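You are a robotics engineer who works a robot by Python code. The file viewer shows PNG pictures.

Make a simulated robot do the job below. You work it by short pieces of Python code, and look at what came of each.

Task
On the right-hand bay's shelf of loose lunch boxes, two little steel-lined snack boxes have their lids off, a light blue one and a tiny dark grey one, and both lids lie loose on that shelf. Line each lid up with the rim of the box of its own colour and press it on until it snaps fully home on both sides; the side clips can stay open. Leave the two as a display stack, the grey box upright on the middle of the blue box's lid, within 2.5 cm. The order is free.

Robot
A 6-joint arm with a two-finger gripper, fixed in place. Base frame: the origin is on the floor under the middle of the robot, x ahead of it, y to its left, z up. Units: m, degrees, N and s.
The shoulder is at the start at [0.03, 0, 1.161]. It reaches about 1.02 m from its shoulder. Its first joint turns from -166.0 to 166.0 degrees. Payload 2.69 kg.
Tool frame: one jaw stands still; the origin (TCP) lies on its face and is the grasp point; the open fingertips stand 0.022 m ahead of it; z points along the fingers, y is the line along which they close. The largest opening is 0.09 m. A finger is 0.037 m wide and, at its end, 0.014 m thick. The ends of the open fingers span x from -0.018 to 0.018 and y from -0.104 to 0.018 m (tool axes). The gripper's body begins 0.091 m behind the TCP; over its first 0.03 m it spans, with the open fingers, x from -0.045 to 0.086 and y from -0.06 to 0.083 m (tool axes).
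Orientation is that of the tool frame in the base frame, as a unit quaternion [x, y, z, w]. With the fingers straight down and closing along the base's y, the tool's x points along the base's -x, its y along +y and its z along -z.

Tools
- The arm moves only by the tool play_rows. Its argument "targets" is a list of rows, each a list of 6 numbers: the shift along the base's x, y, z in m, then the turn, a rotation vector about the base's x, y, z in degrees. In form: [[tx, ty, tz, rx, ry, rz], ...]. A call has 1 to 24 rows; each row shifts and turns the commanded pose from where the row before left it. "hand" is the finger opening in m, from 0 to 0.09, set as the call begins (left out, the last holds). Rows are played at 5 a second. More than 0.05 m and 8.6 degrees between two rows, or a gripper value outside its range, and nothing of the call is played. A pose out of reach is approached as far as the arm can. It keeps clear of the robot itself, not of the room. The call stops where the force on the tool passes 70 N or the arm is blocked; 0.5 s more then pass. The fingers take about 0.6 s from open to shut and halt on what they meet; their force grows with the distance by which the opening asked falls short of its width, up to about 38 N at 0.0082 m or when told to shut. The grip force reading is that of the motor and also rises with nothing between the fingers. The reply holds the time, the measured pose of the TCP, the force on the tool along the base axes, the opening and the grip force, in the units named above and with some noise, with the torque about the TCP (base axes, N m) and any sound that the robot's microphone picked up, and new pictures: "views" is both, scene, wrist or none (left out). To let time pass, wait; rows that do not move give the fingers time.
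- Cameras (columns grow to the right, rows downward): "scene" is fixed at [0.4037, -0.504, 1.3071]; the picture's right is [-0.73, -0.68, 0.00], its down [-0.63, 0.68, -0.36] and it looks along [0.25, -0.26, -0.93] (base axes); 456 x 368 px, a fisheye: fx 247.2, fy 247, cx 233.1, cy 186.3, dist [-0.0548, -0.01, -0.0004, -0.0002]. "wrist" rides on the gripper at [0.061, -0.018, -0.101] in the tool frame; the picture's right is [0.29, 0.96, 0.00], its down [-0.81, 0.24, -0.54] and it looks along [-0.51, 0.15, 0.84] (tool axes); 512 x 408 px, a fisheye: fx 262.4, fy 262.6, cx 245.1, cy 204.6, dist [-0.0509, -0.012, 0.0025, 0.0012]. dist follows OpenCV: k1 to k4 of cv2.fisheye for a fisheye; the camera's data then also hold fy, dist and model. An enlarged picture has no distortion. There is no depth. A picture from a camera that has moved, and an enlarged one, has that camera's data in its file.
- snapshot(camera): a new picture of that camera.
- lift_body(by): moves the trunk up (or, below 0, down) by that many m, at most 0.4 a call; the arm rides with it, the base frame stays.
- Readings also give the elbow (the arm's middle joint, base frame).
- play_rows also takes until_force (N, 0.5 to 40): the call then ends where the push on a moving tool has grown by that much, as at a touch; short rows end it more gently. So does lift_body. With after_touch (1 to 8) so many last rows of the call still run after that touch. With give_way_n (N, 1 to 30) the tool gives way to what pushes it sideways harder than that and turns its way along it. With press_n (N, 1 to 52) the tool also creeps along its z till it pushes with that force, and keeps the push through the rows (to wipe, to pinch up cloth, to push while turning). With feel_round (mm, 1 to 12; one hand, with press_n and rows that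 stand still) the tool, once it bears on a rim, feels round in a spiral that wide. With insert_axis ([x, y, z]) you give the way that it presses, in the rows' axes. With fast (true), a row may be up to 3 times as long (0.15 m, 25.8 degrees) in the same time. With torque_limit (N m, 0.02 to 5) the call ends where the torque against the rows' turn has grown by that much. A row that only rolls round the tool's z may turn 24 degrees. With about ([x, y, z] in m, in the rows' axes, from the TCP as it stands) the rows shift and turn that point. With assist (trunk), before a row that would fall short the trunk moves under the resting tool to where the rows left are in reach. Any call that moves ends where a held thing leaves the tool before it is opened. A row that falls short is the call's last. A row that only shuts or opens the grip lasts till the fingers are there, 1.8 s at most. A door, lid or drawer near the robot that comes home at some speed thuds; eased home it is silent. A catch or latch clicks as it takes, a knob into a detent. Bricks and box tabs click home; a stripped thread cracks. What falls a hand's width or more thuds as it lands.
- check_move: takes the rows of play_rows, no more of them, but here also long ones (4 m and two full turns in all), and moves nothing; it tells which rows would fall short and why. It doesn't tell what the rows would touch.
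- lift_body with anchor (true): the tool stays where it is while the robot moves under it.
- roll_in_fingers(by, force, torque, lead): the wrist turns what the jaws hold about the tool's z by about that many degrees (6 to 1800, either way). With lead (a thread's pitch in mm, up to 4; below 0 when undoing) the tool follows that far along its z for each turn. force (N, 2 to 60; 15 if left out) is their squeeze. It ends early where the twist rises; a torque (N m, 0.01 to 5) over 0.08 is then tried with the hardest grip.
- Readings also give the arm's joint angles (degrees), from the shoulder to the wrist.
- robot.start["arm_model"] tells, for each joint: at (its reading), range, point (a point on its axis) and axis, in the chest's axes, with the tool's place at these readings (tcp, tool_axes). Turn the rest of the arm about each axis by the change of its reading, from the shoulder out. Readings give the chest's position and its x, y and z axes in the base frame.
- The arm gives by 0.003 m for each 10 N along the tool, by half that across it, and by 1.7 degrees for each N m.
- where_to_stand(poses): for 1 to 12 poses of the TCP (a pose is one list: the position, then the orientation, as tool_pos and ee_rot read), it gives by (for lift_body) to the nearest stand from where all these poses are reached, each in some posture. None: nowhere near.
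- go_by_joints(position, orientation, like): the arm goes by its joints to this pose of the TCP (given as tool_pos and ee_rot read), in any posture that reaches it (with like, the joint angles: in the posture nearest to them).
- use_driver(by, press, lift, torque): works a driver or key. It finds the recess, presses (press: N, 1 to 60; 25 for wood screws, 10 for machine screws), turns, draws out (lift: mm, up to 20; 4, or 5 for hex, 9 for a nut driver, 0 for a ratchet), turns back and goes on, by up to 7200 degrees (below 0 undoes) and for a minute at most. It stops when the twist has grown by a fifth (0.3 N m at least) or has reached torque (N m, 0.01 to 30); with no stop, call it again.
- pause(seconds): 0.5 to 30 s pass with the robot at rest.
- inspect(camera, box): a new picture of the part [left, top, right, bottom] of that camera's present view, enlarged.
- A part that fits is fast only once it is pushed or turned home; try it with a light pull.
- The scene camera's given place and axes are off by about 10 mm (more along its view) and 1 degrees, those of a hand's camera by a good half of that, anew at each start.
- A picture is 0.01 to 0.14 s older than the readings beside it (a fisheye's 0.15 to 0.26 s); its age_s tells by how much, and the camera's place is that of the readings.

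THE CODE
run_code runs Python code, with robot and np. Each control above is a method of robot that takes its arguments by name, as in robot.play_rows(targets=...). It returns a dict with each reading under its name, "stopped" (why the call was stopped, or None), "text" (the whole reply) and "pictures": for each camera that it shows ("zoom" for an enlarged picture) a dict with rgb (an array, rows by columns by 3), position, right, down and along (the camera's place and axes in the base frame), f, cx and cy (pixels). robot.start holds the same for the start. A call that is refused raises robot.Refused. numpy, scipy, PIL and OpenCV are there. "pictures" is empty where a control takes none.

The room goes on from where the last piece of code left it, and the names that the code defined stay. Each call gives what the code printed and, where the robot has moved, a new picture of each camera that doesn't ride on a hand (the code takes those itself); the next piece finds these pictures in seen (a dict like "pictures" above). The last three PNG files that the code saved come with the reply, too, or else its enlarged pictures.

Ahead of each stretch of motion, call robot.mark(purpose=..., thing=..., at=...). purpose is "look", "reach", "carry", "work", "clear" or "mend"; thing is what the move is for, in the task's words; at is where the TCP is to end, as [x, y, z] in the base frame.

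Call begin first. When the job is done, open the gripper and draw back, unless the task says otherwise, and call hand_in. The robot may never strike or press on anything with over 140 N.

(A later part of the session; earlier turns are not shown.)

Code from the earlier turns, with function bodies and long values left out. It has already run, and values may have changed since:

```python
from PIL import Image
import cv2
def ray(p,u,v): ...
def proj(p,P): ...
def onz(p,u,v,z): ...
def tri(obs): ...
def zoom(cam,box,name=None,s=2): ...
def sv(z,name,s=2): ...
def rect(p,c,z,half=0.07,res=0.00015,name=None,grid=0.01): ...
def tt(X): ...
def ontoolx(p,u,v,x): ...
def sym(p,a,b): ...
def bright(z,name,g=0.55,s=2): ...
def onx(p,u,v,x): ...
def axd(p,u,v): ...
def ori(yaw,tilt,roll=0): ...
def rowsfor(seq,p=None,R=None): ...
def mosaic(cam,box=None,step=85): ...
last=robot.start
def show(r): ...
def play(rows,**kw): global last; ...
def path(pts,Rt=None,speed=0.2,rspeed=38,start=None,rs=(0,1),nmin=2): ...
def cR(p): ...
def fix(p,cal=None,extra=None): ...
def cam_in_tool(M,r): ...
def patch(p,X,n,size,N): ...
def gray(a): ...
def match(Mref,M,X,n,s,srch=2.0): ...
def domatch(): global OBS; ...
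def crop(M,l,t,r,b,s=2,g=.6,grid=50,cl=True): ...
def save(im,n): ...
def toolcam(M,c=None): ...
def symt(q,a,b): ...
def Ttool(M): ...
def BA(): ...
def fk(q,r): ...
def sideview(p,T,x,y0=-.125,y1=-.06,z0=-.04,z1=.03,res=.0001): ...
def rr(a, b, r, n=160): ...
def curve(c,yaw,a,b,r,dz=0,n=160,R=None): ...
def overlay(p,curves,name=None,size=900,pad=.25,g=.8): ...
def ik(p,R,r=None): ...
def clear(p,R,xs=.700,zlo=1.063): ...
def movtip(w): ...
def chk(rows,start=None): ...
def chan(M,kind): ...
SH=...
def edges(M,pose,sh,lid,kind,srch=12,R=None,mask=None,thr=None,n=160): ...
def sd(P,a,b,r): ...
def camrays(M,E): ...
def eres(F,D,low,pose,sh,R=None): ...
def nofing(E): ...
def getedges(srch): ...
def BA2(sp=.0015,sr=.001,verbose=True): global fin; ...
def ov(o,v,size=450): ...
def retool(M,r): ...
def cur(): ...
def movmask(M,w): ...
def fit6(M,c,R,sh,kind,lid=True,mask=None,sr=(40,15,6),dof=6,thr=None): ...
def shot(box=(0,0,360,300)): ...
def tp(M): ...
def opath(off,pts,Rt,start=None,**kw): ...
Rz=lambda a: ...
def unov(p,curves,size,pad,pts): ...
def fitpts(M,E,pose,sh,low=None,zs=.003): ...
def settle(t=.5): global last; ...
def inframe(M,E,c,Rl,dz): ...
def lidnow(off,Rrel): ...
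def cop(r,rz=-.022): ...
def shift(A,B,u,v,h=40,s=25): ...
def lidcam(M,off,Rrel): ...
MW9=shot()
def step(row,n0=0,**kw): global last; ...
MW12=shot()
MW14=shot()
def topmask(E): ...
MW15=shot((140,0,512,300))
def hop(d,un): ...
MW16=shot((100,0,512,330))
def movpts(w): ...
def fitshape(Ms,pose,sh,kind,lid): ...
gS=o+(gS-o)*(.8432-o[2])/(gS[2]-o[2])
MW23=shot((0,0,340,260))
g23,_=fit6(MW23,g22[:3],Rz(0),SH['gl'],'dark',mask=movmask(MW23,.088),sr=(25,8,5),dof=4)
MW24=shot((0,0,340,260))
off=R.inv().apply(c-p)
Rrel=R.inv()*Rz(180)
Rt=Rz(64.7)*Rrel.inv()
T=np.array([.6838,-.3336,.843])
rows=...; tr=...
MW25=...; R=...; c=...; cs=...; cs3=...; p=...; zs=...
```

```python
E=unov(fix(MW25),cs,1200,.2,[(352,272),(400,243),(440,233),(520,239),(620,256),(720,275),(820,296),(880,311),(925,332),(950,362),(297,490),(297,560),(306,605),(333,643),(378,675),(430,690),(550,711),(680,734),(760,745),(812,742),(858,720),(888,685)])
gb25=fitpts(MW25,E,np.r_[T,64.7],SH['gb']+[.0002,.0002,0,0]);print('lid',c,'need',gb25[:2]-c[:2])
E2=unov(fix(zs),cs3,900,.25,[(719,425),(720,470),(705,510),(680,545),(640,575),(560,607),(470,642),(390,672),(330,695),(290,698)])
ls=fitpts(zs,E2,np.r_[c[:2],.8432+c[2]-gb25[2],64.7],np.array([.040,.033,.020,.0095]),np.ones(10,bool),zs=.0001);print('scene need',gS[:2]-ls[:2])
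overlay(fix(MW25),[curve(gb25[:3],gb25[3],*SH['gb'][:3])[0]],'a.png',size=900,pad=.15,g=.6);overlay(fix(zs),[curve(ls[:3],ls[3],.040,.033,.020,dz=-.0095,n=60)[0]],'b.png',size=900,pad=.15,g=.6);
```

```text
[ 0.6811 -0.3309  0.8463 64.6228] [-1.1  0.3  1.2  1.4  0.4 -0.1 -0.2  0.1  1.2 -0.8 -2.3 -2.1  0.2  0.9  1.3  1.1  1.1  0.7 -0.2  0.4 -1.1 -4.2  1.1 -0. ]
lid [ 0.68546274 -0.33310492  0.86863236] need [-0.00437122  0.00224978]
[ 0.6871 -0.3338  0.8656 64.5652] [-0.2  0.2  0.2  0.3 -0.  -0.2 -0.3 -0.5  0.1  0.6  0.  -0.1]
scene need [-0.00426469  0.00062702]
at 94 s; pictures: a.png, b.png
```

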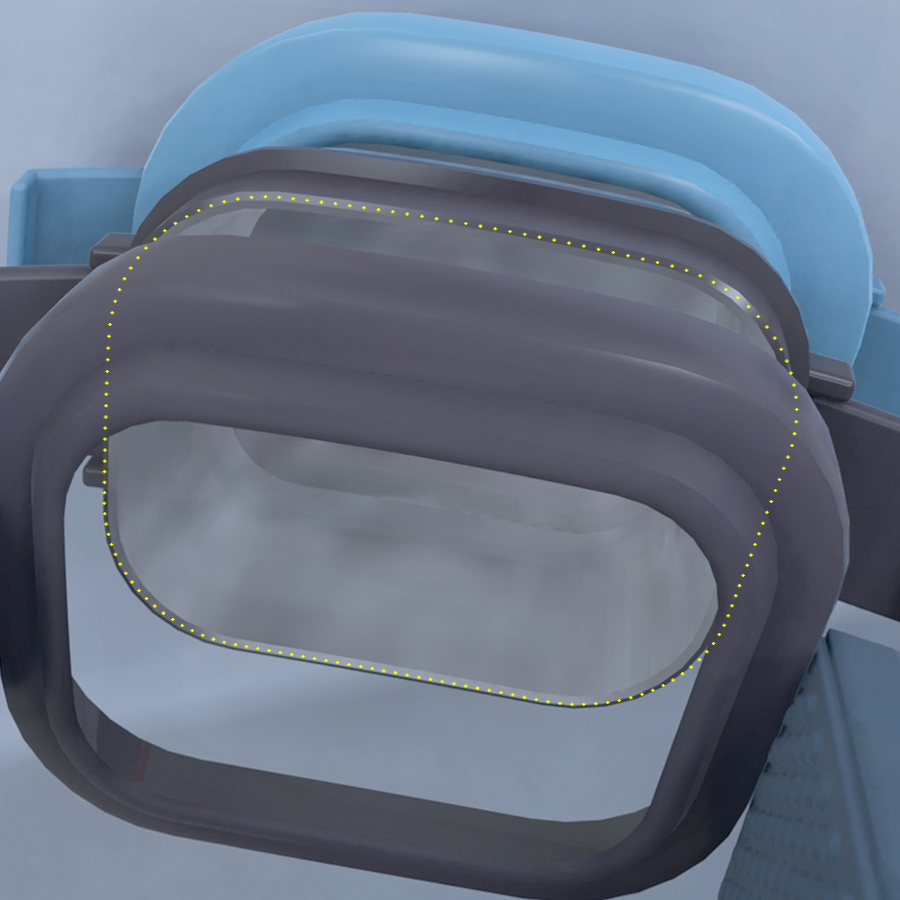

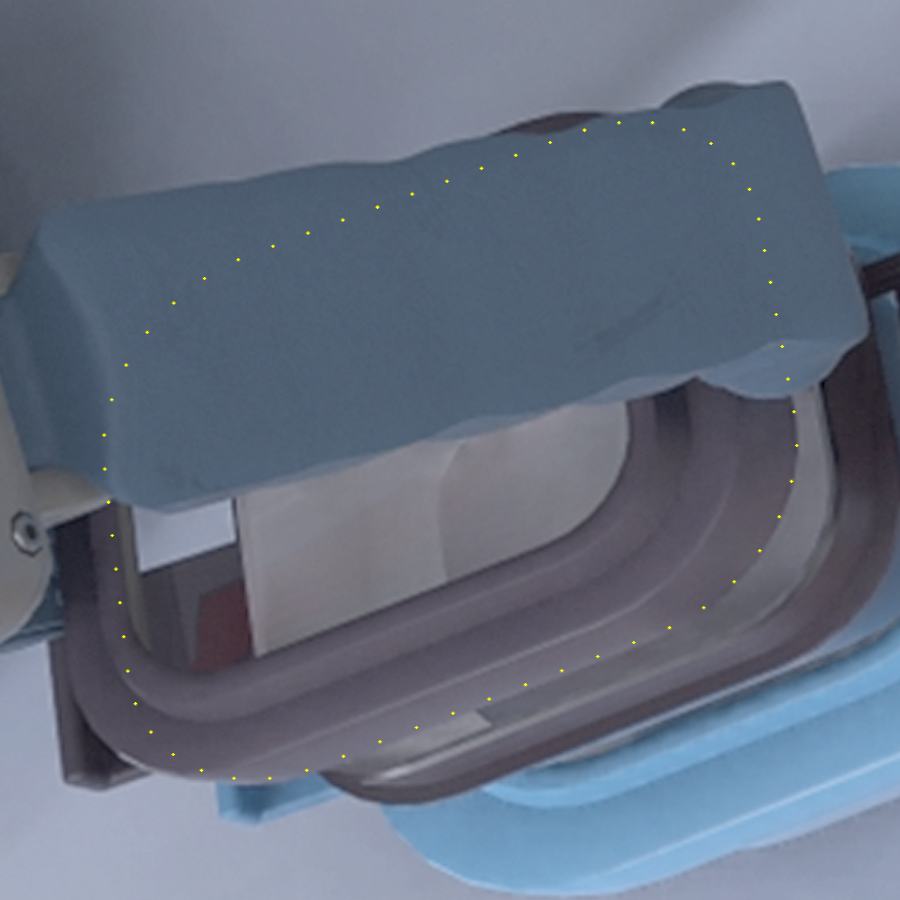

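```python
rows,tr=opath(off,[c+[-.0032,.0015,-.012]],Rt,start=(p,R),speed=.04)
play(rows);settle();c=lidnow(off,Rrel)
MW26=shot((0,0,380,300));p,R=tp(MW26);c=p+R.apply(off);Rl=R*Rrel
def rectl(M,c,yaw,z,half=.065,res=.00011,g=.6):
    n=int(2*half/res);ii,jj=np.mgrid[0:n,0:n];P=Rz(yaw).apply(np.c_[(jj*res-half).ravel(),(half-ii*res).ravel(),np.zeros(n*n)])+[c[0],c[1],z]
    uv=proj(fix(M),P).astype(np.float32);im=cv2.remap(M['rgb'],uv[:,0].reshape(n,n),uv[:,1].reshape(n,n),cv2.INTER_CUBIC);im=(255*(im/255.)**g).astype(np.uint8)
    for a in range(-60,61,5):
        if a%10==0: cv2.putText(im,str(a),(int((a/1e3+half)/res),12),0,.4,(255,255,0));cv2.putText(im,str(a),(0,int((half-a/1e3)/res)),0,.4,(255,255,0))
        for b in range(-60,61,5): cv2.circle(im,(int(round((a/1e3+half)/res)),int(round((half-b/1e3)/res))),1,(255,255,0),-1)
    return im
save(rectl(MW26,c,64.7,.8442),'a.png')
zs=zoom('scene',[72,208,125,262]);zs['cam']='scene';cb=np.r_[gS[:2],c[2]-.001];cs3=[curve(cb,64.7,.040,.033,.020,dz=-.0095,n=60)[0]];overlay(fix(zs),cs3,'b.png',size=900,pad=.2,g=.6);
```

```text
{'stopped': None, 'clock': 94.8, 'tool_pos': [0.7021, -0.2991, 0.8727], 'ee_rot': [0.223, 0.963, 0.024, 0.148], 'contact_force': [0.2, -0.4, 0.0], 'wrist_torque': [-0.01, 0.03, -0.02], 'width': 0.0771, 'gripper_force': 37.7, 'joint angles': [26.1, 59.2, 0.0, 74.7, 12.7, 30.5, -10.0]}
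   joints allow a turn about the tool's z of: [180.0, -160.0]
{'stopped': None, 'clock': 95.3, 'tool_pos': [0.7023, -0.2992, 0.8727], 'ee_rot': [0.223, 0.963, 0.024, 0.148], 'contact_force': [0.2, 0.3, 0.3], 'wrist_torque': [-0.02, 0.03, -0.01], 'width': 0.0771, 'gripper_force': 38.1, 'joint angles': [26.1, 59.2, 0.0, 74.6, 12.7, 30.6, -10.0]}
   mean force: [-0.33, -0.03, -0.19]
held at [ 0.6819 -0.3321  0.8561] [64.78 -0.52  0.08]
rot diff [0.09 0.13 0.  ] pos diff [-0.0012 -0.0003 -0.0002]
at 95 s; pictures: scene, a.png, b.png
```

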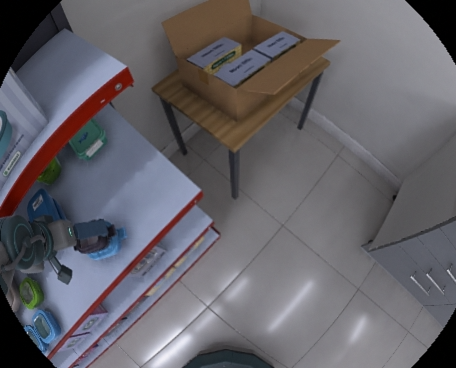

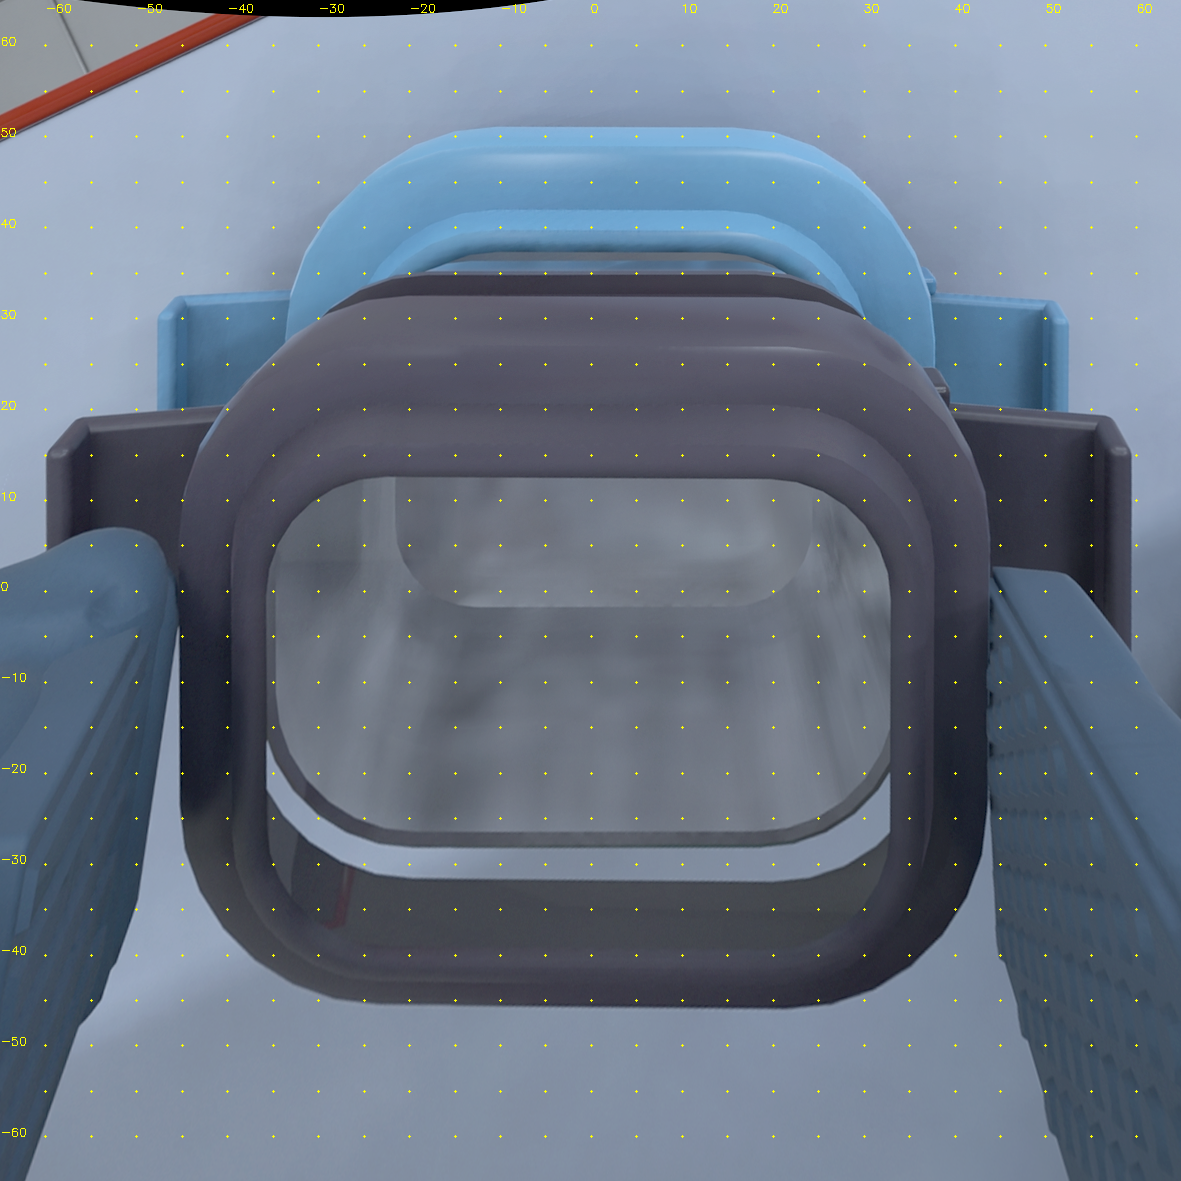

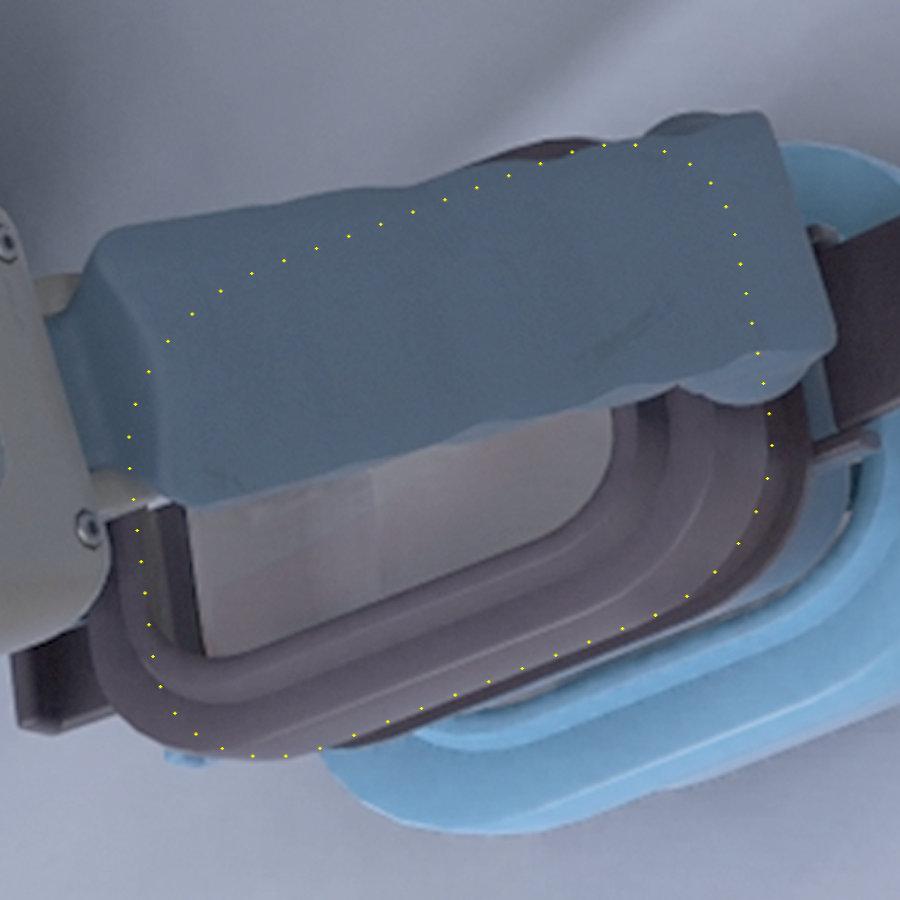

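```python
ur=Rz(-25.3).apply([1,0,0])
robot.mark(purpose='work',thing='press the dark grey lid home',at=[.702,-.2993,.862])
play([np.r_[-.0002,-.0001,-.0015,-ur*.3]]+[[0,0,-.0012,0,0,0]]*9+[[0]*6]*2,until_force=6);c=lidnow(off,Rrel)
sv(robot.snapshot(camera='wrist')['pictures']['wrist'],'a.png');zs=zoom('scene',[72,208,125,262]);bright(zs,'b.png',.7)
```

```text
{'stopped': None, 'clock': 97.9, 'tool_pos': [0.7013, -0.2991, 0.8616], 'ee_rot': [0.223, 0.963, 0.018, 0.149], 'contact_force': [1.1, -0.5, 3.1], 'wrist_torque': [-0.02, -0.03, 0.01], 'width': 0.0771, 'gripper_force': 38.1, 'joint angles': [25.9, 60.0, 0.0, 75.0, 12.1, 29.1, -9.7]}
   mean force: [0.77, -0.08, 2.06] | joints allow a turn about the tool's z of: [180.0, -160.0] | heard: pop
held at [ 0.6808 -0.3322  0.8454] [64.67  0.12 -0.18]
at 98 s; pictures: scene, a.png, b.png
```

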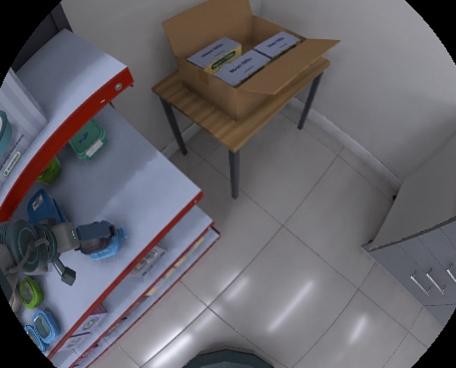

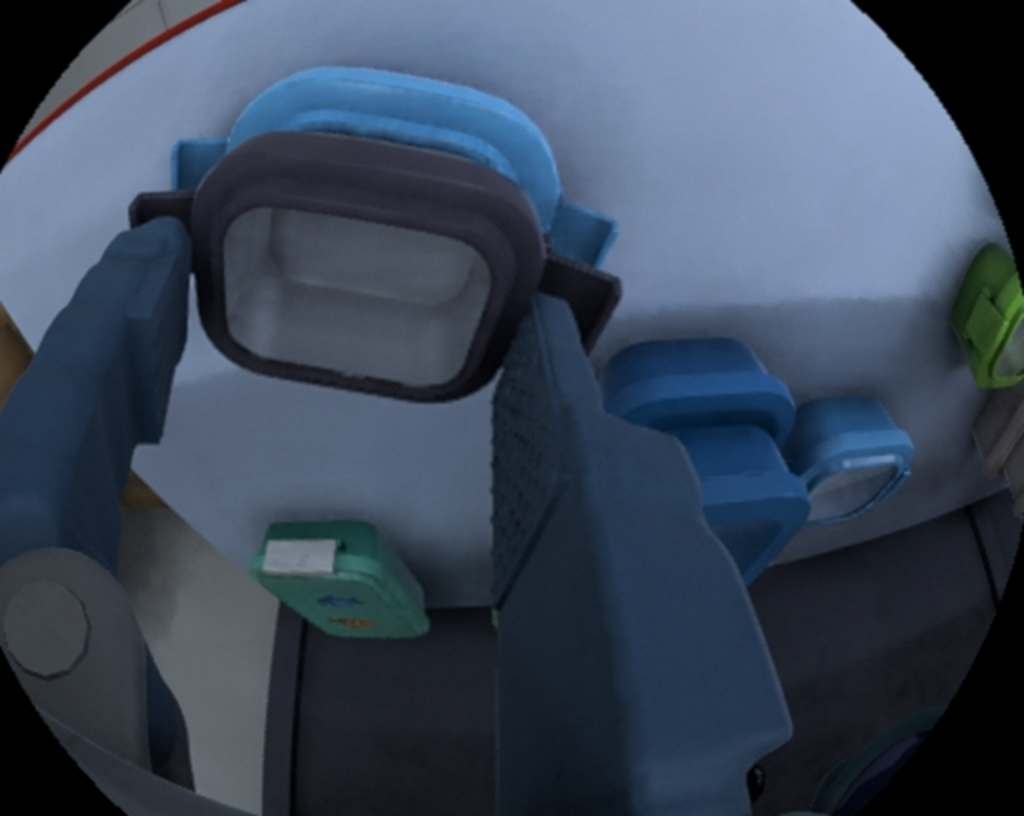

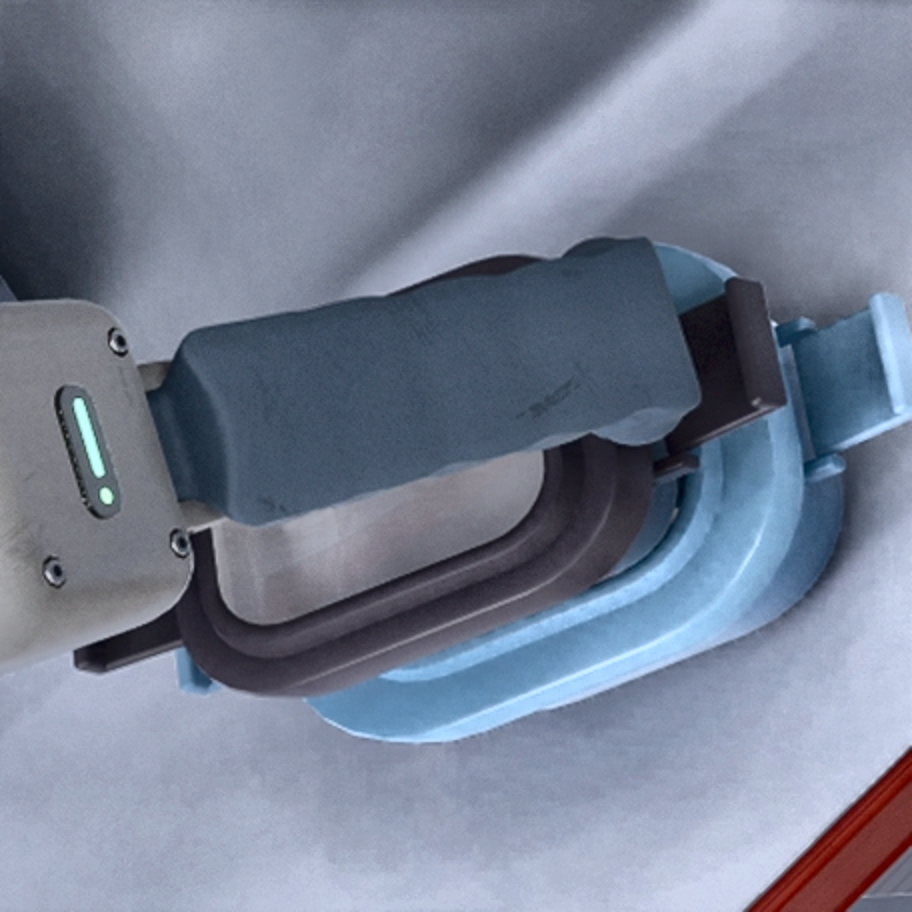

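```python
MW27=shot((0,0,380,300));z27=zs
acc=np.zeros(6)
for i in range(10):
    row=np.r_[.00007,0,-.001,ur*.2]*(1.0 if i<3 else 1.7);acc+=row;h=step(row)
    if last['contact_force'][2]>21: break
MW28=shot((0,0,380,300))
save(np.hstack([cv2.resize((255*(M['rgb'][100:1100,300:1600]/255.)**.6).astype(np.uint8),(650,500),interpolation=cv2.INTER_AREA) for M in(MW27,MW28)]),'a.png');zs=zoom('scene',[72,208,125,262]);bright(zs,'b.png',.7)
```

```text
rot diff [0.08 0.05 0.19] pos diff [-0.0006 -0.0002 -0.0006]
[ 0.6805 -0.3324  0.8454] [64.67  0.14 -0.07] F [1.  0.7 4.9] T [-0.11 -0.18  0.02] 0.0771 ['heard: snap'] 
[ 0.6807 -0.3329  0.8455] [64.49 -0.09  0.11] F [-0.2  2.3  8.1] T [-0.12  0.01 -0.02] 0.0771 [] 
[ 0.681  -0.3327  0.8453] [64.49 -0.09  0.11] F [1.5 4.1 9.4] T [-0.05 -0.01  0.02] 0.0771 [] 
[ 0.6807 -0.3326  0.8452] [64.5  -0.24 -0.09] F [ 1.9  2.  12.4] T [0.1  0.03 0.02] 0.0774 [] 
[ 0.6809 -0.3328  0.8451] [64.29 -0.22  0.15] F [-1.1  4.9 16.7] T [ 0.05 -0.04  0.03] 0.0774 [] 
[ 0.6811 -0.333   0.8449] [64.43 -0.46  0.08] F [-0.1  4.1 19.9] T [ 0.03  0.03 -0.08] 0.0774 [] 
[ 0.6813 -0.3323  0.8449] [64.52 -0.31  0.16] F [-0.8  6.2 23.8] T [ 0.08  0.   -0.01] 0.0774 [] 
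rot diff [-0.07 -0.06 -0.11] pos diff [-0.0017 -0.001  -0.0015]
at 101 s; pictures: scene, a.png, b.png
```

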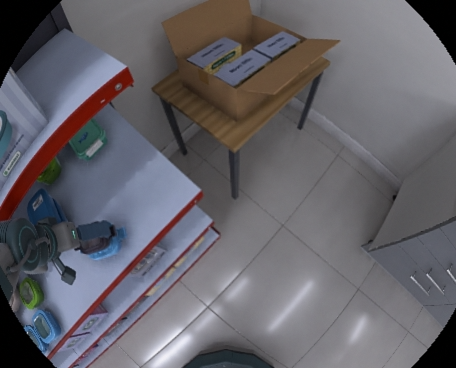

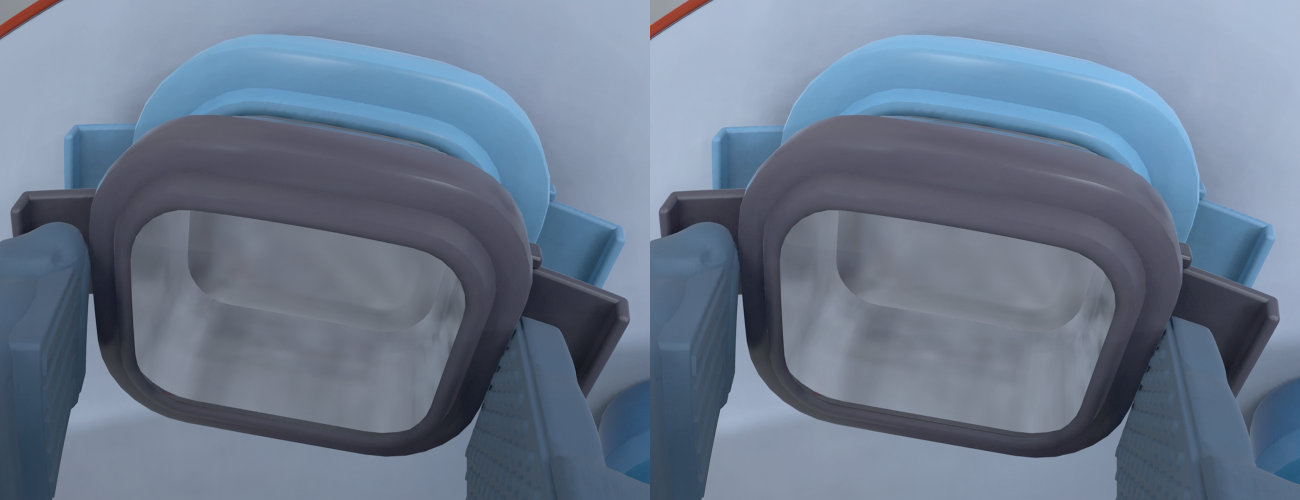

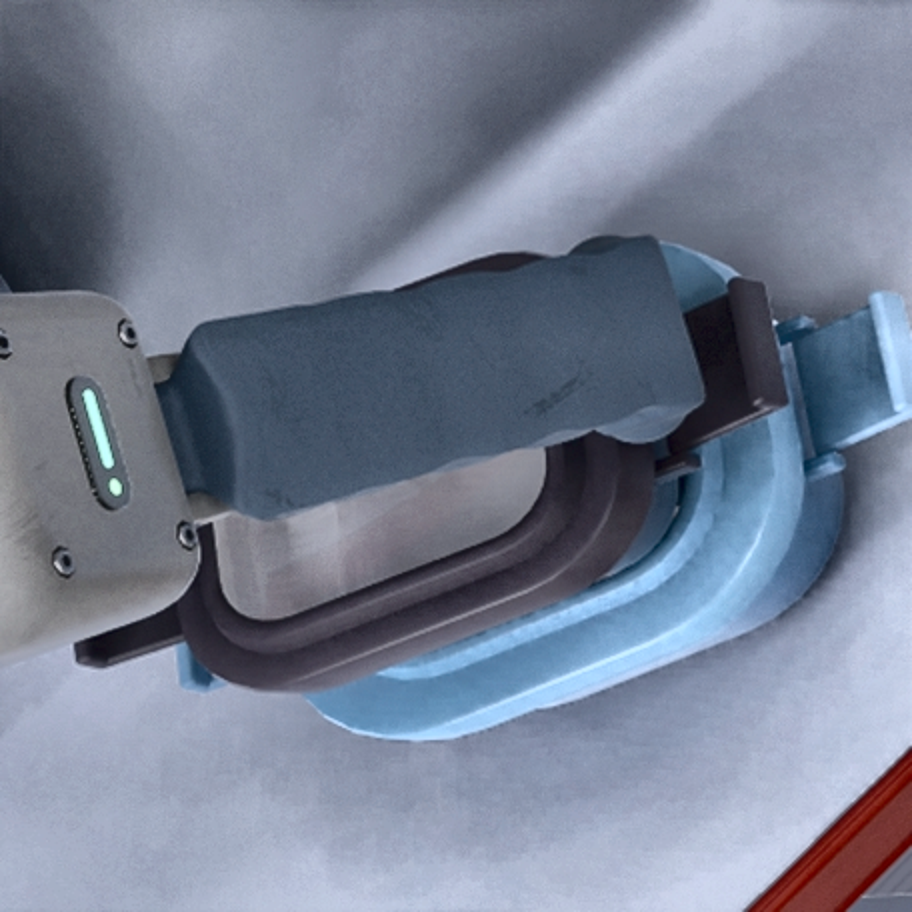

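```python
robot.mark(purpose='work',thing='light pull on the dark grey lid to check its fit',at=[.7015,-.2993,.865])
play([-acc/4]*4+[[0]*6]*2);lidnow(off,Rrel)
MA=mosaic('wrist',(50,20,330,230),88);FG=[((340,500),30),((1540,720),30),((450,370),30),((1530,570),30)]
for i in range(4):
    h=step([0,0,.0012,0,0,0],3);M=mosaic('wrist',(50,20,330,230),88);print('    grey clips, blue clips',[shift(MA,M,*uv,h=hh,s=30) for uv,hh in FG])
    if h: break
save(np.hstack([cv2.resize((255*(M_['rgb'][100:1100,300:1600]/255.)**.6).astype(np.uint8),(650,500),interpolation=cv2.INTER_AREA) for M_ in(MA,M)]),'a.png')
```

```text
{'stopped': None, 'clock': 102.7, 'tool_pos': [0.702, -0.2992, 0.8615], 'ee_rot': [0.222, 0.964, 0.022, 0.147], 'contact_force': [-0.8, 0.0, 4.4], 'wrist_torque': [-0.05, 0.02, 0.03], 'width': 0.0774, 'gripper_force': 37.9, 'joint angles': [26.0, 60.3, 0.0, 74.3, 12.3, 29.7, -9.8]}
   mean force: [-0.97, -0.47, 4.65] | joints allow a turn about the tool's z of: [180.0, -160.0]
held at [ 0.6816 -0.3322  0.845 ] [64.88 -0.26  0.15]
[ 0.68   -0.3329  0.8449] [64.85 -0.29  0.02] F [0.6 0.4 3.7] T [-0.11 -0.15  0.03] 0.0774 [] 
    grey clips, blue clips [(0, 0, 1.0), (0, 0, 1.0), (1, 3, 1.0), (-1, 4, 1.0)]
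[ 0.6799 -0.3331  0.8452] [64.73 -0.17  0.12] F [-0.   0.6  1.7] T [-0.03 -0.11  0.  ] 0.0774 [] 
    grey clips, blue clips [(0, 0, 1.0), (0, -1, 1.0), (2, 4, 1.0), (0, 4, 1.0)]
[ 0.6819 -0.3321  0.8464] [64.74 -0.28  0.14] F [-0.4 -0.2 -0.8] T [ 0.01 -0.03 -0.02] 0.0774 ['heard: snap'] 
    grey clips, blue clips [(-1, -2, 1.0), (1, -4, 1.0), (5, -2, 1.0), (-1, -3, 1.0)]
at 105 s; pictures: scene, a.png
```

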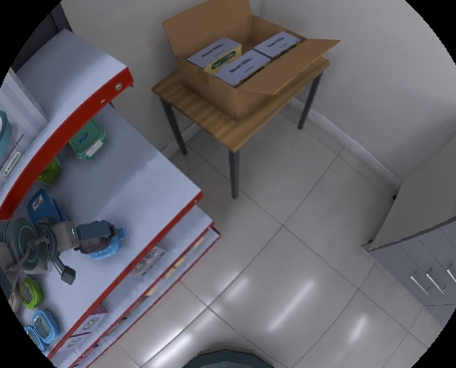

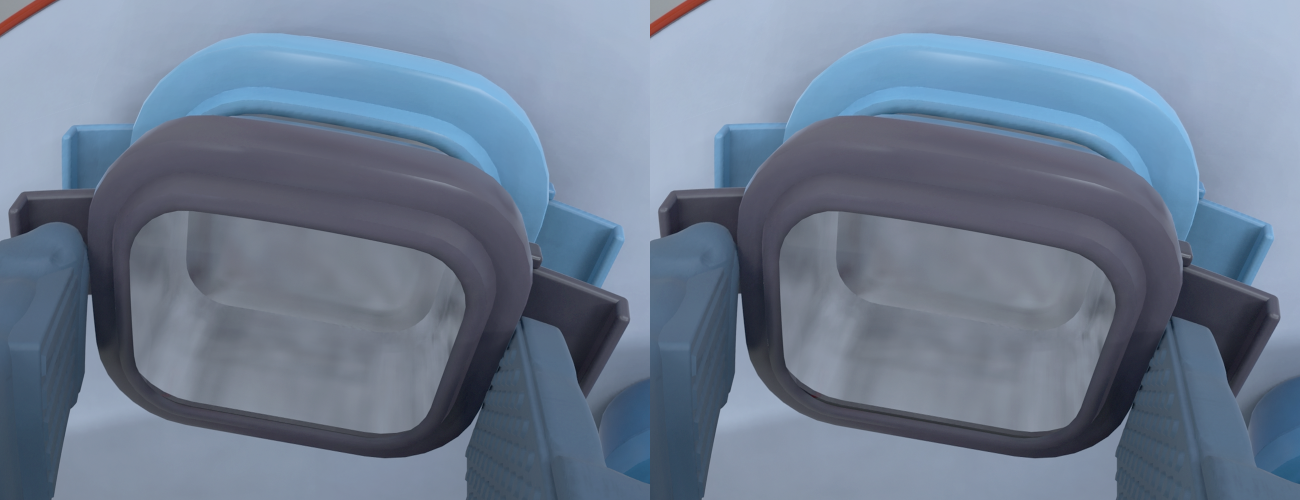

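```python
for i in range(2):
    h=step([0,0,.0012,0,0,0],4);M=mosaic('wrist',(50,20,330,230),88);print('    grey clips, blue clips',[shift(MA,M,*uv,h=hh,s=30) for uv,hh in FG])
save(np.hstack([cv2.resize((255*(M_['rgb'][100:1100,300:1600]/255.)**.6).astype(np.uint8),(650,500),interpolation=cv2.INTER_AREA) for M_ in(MA,M)]),'a.png')
```

```text
[ 0.681  -0.331   0.8472] [64.74 -0.28  0.14] F [ 0.1  0.3 -0.6] T [0.01 0.02 0.  ] 0.0774 [] 
    grey clips, blue clips [(-1, -5, 1.0), (1, -8, 1.0), (6, -3, 1.0), (-8, -5, 1.0)]
[ 0.6816 -0.3311  0.849 ] [64.74 -0.28  0.14] F [ 0.2  0.3 -1. ] T [-0.02  0.03  0.  ] 0.0774 [] 
    grey clips, blue clips [(-1, -5, 1.0), (1, -8, 1.0), (10, -8, 1.0), (-9, -12, 1.0)]
at 108 s; pictures: scene, a.png
```

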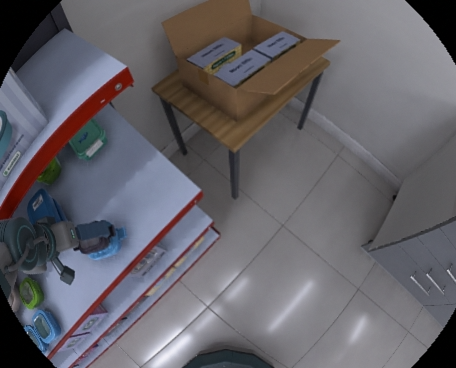

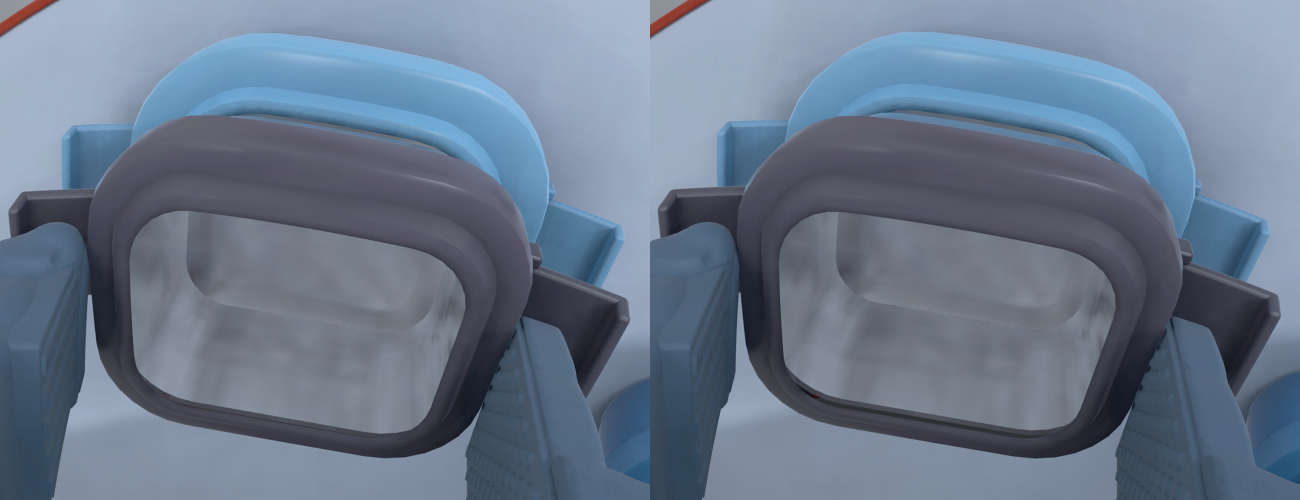

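```python
robot.mark(purpose='work',thing='press the dark grey lid home on both sides',at=[.702,-.2993,.861])
step([0,0,-.0024,0,0,0])
for i in range(3): step([0,0,-.0012,0,0,0])
acc=np.zeros(6)
for i in range(8):
    row=np.r_[.00003,0,-.001,ur*.2]*(1.2 if i<2 else 2.2);acc+=row;h=step(row)
    if last['contact_force'][2]>22: break
settle();M=mosaic('wrist',(50,20,330,230),88);print([shift(MA,M,*uv,h=hh,s=30) for uv,hh in FG],[shift(MW28,M,*uv,h=hh,s=30) for uv,hh in FG]);MW29=M
save(np.vstack([crop(M_,480,820,1330,1040,1.6,grid=0) for M_ in(MW27,MW28,MA,M)]),'a.png')
```

```text
[ 0.6816 -0.3319  0.8472] [64.74 -0.28  0.14] F [ 0.5  0.5 -0.2] T [-0.05  0.    0.  ] 0.0774 [] 
[ 0.6822 -0.3307  0.8447] [64.74 -0.28  0.14] F [-0.4  0.   0. ] T [-0.01 -0.04 -0.01] 0.0775 [] 
[ 0.6821 -0.3311  0.8446] [64.74 -0.28  0.14] F [0.6 0.8 3.1] T [-0.05 -0.15  0.07] 0.0775 [] 
[ 0.6821 -0.3311  0.8445] [64.74 -0.3   0.03] F [ 1.1 -0.9  4.8] T [-0.07 -0.2  -0.06] 0.0775 [] 
[ 0.682  -0.3311  0.8444] [64.74 -0.3   0.03] F [0.3 0.4 6.1] T [-0.02 -0.19  0.01] 0.0775 [] 
[ 0.6821 -0.3311  0.8445] [64.72 -0.19  0.01] F [1.7 0.9 8.7] T [-0.05 -0.33  0.02] 0.0775 [] 
[ 0.6811 -0.3314  0.8462] [64.77 -0.57 -0.14] F [ 1.4  3.  13.1] T [ 0.11 -0.22  0.09] 0.0775 [] 
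[ 0.6812 -0.3316  0.8462] [64.46 -0.68  0.13] F [ 0.9  6.1 21.2] T [ 0.05 -0.17  0.11] 0.0775 [] 
[ 0.6833 -0.3325  0.8462] [64.43 -0.46  0.08] F [ 1.1  4.7 24.2] T [ 0.13 -0.31  0.02] 0.0775 [] 
{'stopped': None, 'clock': 112.5, 'tool_pos': [0.7041, -0.2998, 0.8628], 'ee_rot': [0.226, 0.963, 0.023, 0.148], 'contact_force': [-5.0, 1.0, 24.8], 'wrist_torque': [-0.48, 0.53, -0.12], 'width': 0.0775, 'gripper_force': 37.9, 'joint angles': [26.0, 60.9, 0.0, 73.5, 12.5, 30.1, -9.6]}
   mean force: [-4.18, 2.08, 23.77]
[(-1, -5, 1.0), (1, -8, 1.0), (-4, 4, 1.0), (-4, -3, 1.0)] [(-2, -4, 1.0), (2, -7, 1.0), (-4, 0, 1.0), (-5, -1, 1.0)]
at 113 s; pictures: scene, a.png
```

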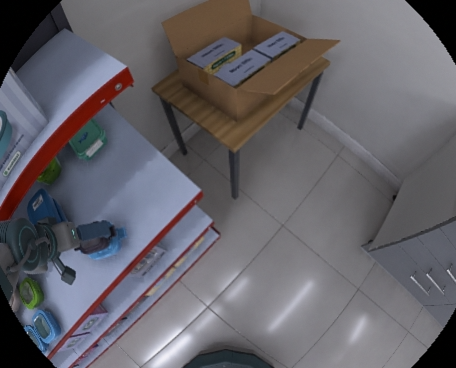

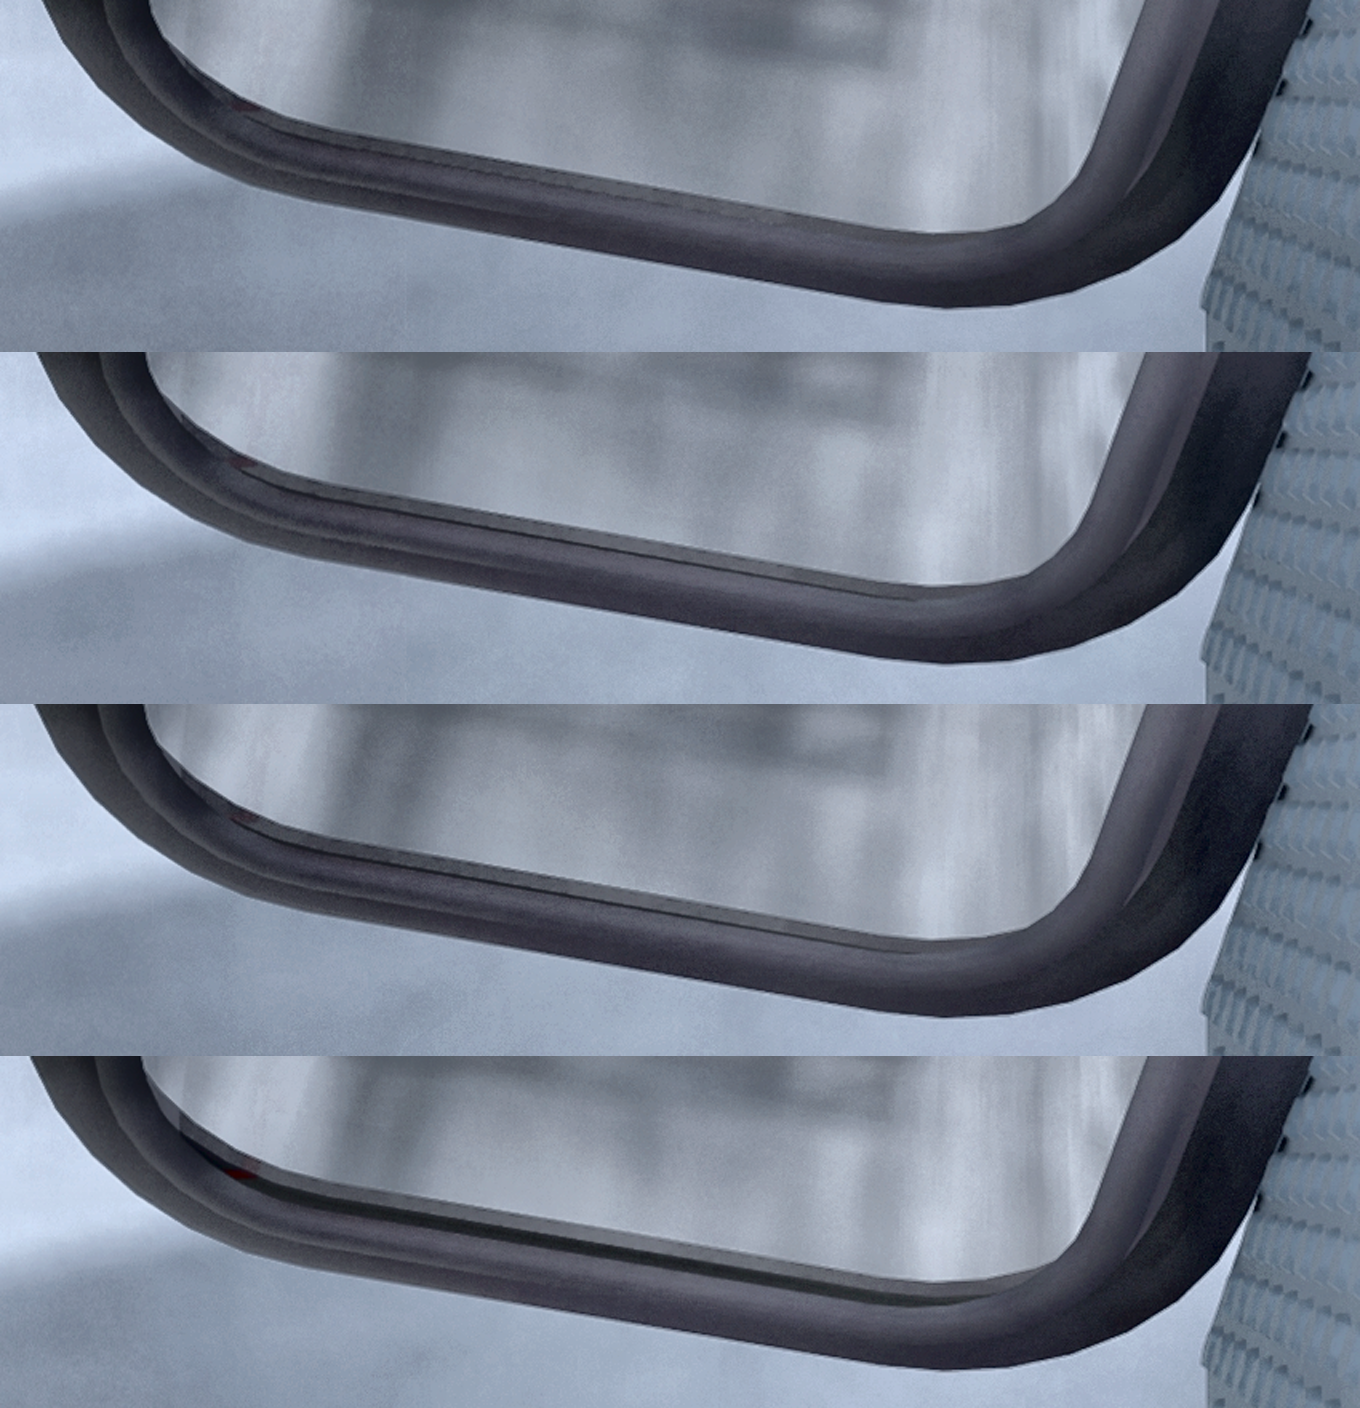

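```python
import os,glob
fs=sorted(os.listdir('.'));print(len(fs),fs[:8],fs[-12:])
def bm(M,w,extra): return lambda E: movmask(M,w)(E)&extra(E)
m1=lambda E:~((E[:,1]<260)&(E[:,0]>700)&(E[:,0]<1250))&~((E[:,1]>850)&(E[:,0]<950))
ims=[]
for M,w,ex in((MW9,.082,m1),(MW12,.082,m1),(MW14,.09,m1),(MW15,.09,lambda E:E[:,0]>0),(MW16,.09,lambda E:E[:,0]>0)):
    cc,RR=fit6(M,[.684,-.3335,.806],Rz(64.5),SH['bl'],'blue',mask=bm(M,w,ex),sr=(25,10,6),dof=4)
    im=rectl(M,cc,RR.as_euler('ZYX',degrees=True)[0],cc[2]-.015,half=.085,res=.00013,g=.8);n=len(im);ims.append(im[n//2-170:n//2+170])
save(np.vstack(ims),'a.png')
```

```text
13 ['.link', '.mark', '.new', '.shown', 'a.png', 'b.png', 'c.png', 'now.json'] ['.mark', '.new', '.shown', 'a.png', 'b.png', 'c.png', 'now.json', 'pics', 'printed.txt', 's.png', 'w.png', 'z.png']
fit n 103 res 0.47 [ 0.6848 -0.3331  0.8068] ypr [64.86  0.    0.  ]
fit n 100 res 0.67 [ 0.6847 -0.333   0.8066] ypr [64.44  0.    0.  ]
fit n 151 res 0.47 [ 0.6845 -0.3341  0.8048] ypr [64.26  0.    0.  ]
fit n 181 res 0.41 [ 0.6826 -0.3336  0.8056] ypr [64.66  0.    0.  ]
fit n 187 res 0.38 [ 0.6825 -0.3335  0.8071] ypr [64.45  0.    0.  ]
at 113 s; pictures: a.png
```

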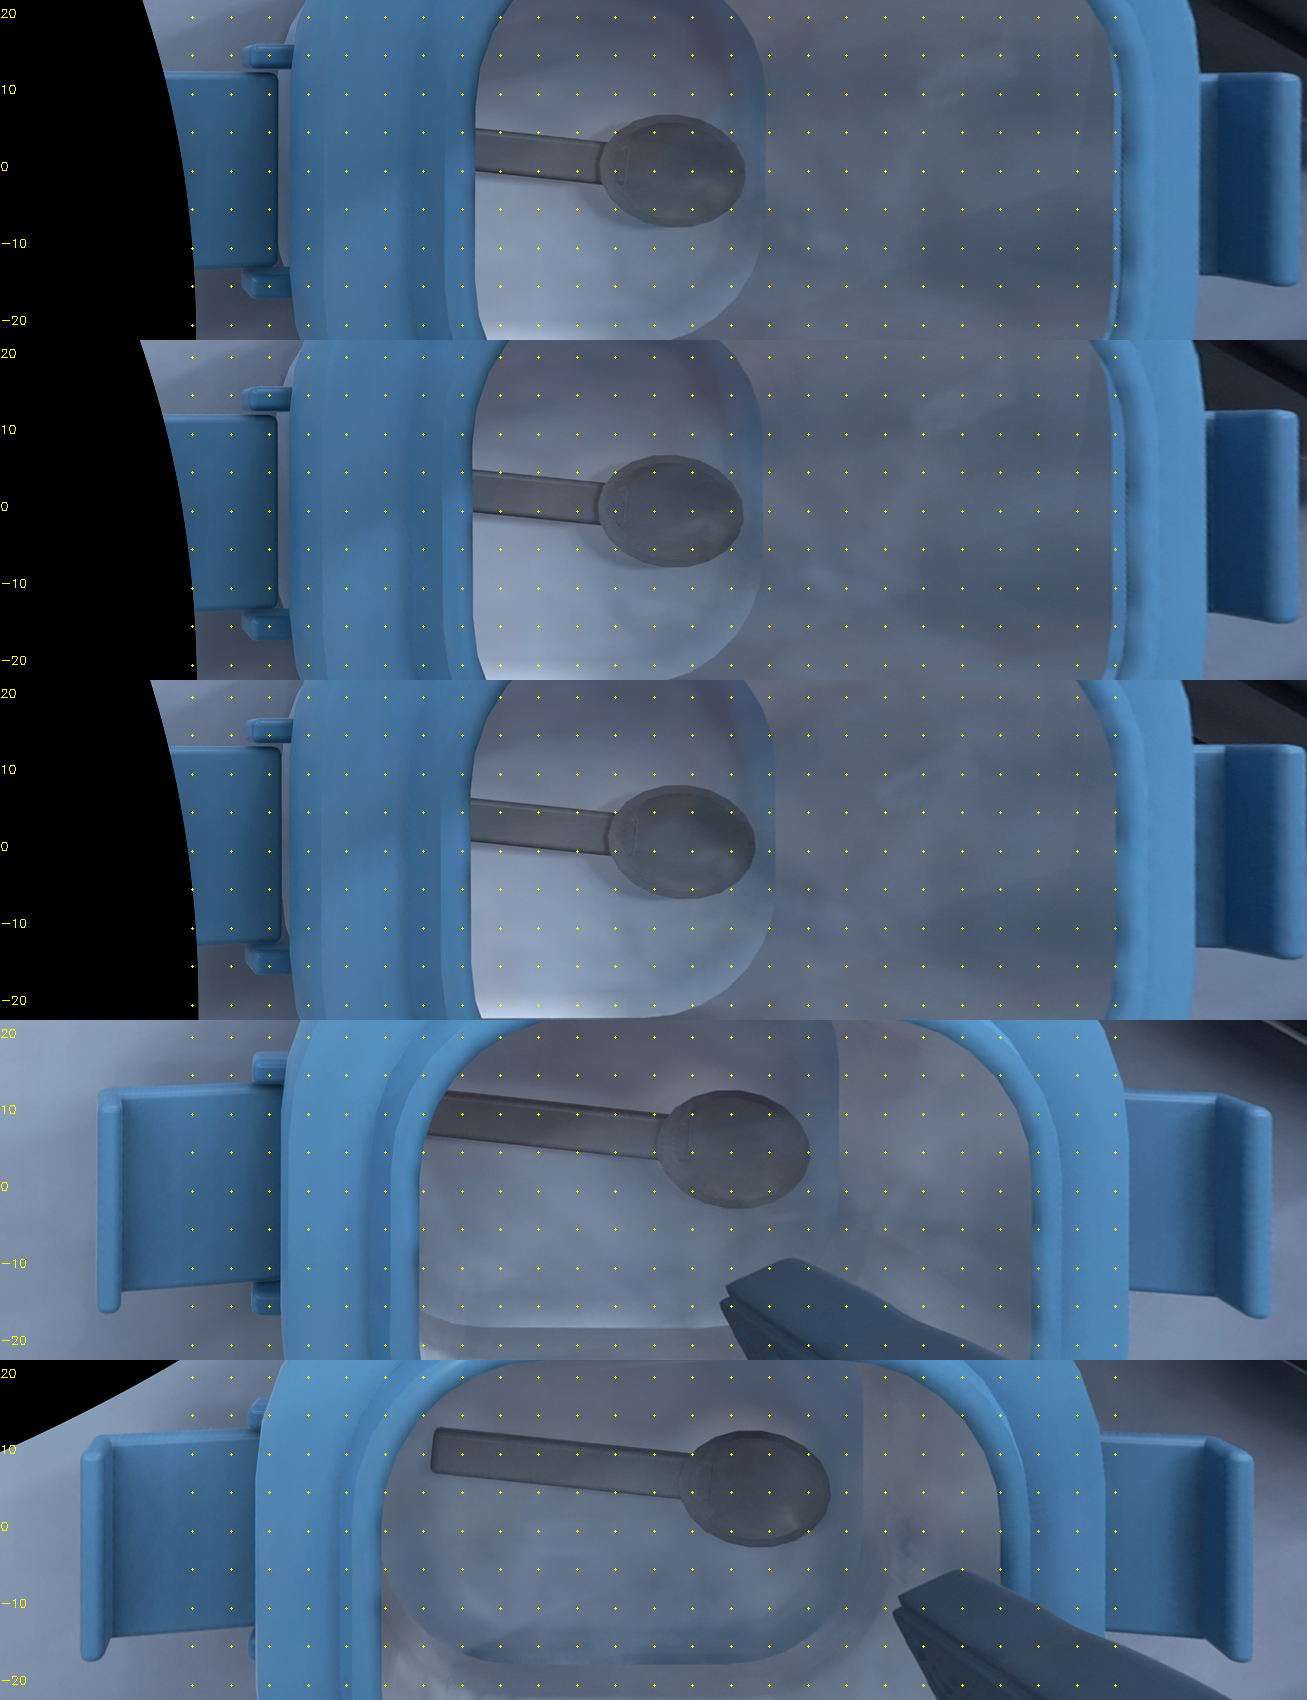

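```python
fz=[f for f in glob.glob('pics/*zoom.png') if Image.open(f).size[0]==456];fz.sort(key=lambda f:int(os.path.basename(f).split('_')[0]))
fz=[f for f in fz if int(os.path.basename(f).split('_')[0])>189];print([(os.path.basename(f)) for f in fz]);print(Image.open(fz[-1]).info)
th=[cv2.putText(cv2.resize(np.array(Image.open(f).convert('RGB')),(180,180)),os.path.basename(f)[:4],(2,14),0,.5,(255,255,0)) for f in fz];th+=[th[0]*0]*(-len(th)%7)
save(np.vstack([np.hstack(th[i:i+7]) for i in range(0,len(th),7)]),'a.png')
```

```text
['220_zoom.png', '222_zoom.png', '245_zoom.png', '269_zoom.png', '274_zoom.png', '278_zoom.png', '323_zoom.png', '347_zoom.png', '371_zoom.png', '373_zoom.png', '374_zoom.png', '398_zoom.png', '567_zoom.png', '591_zoom.png', '596_zoom.png', '633_zoom.png', '638_zoom.png', '685_zoom.png', '734_zoom.png', '758_zoom.png', '807_zoom.png', '865_zoom.png', '890_zoom.png', '894_zoom.png', '945_zoom.png']
{}
at 113 s; pictures: a.png
```

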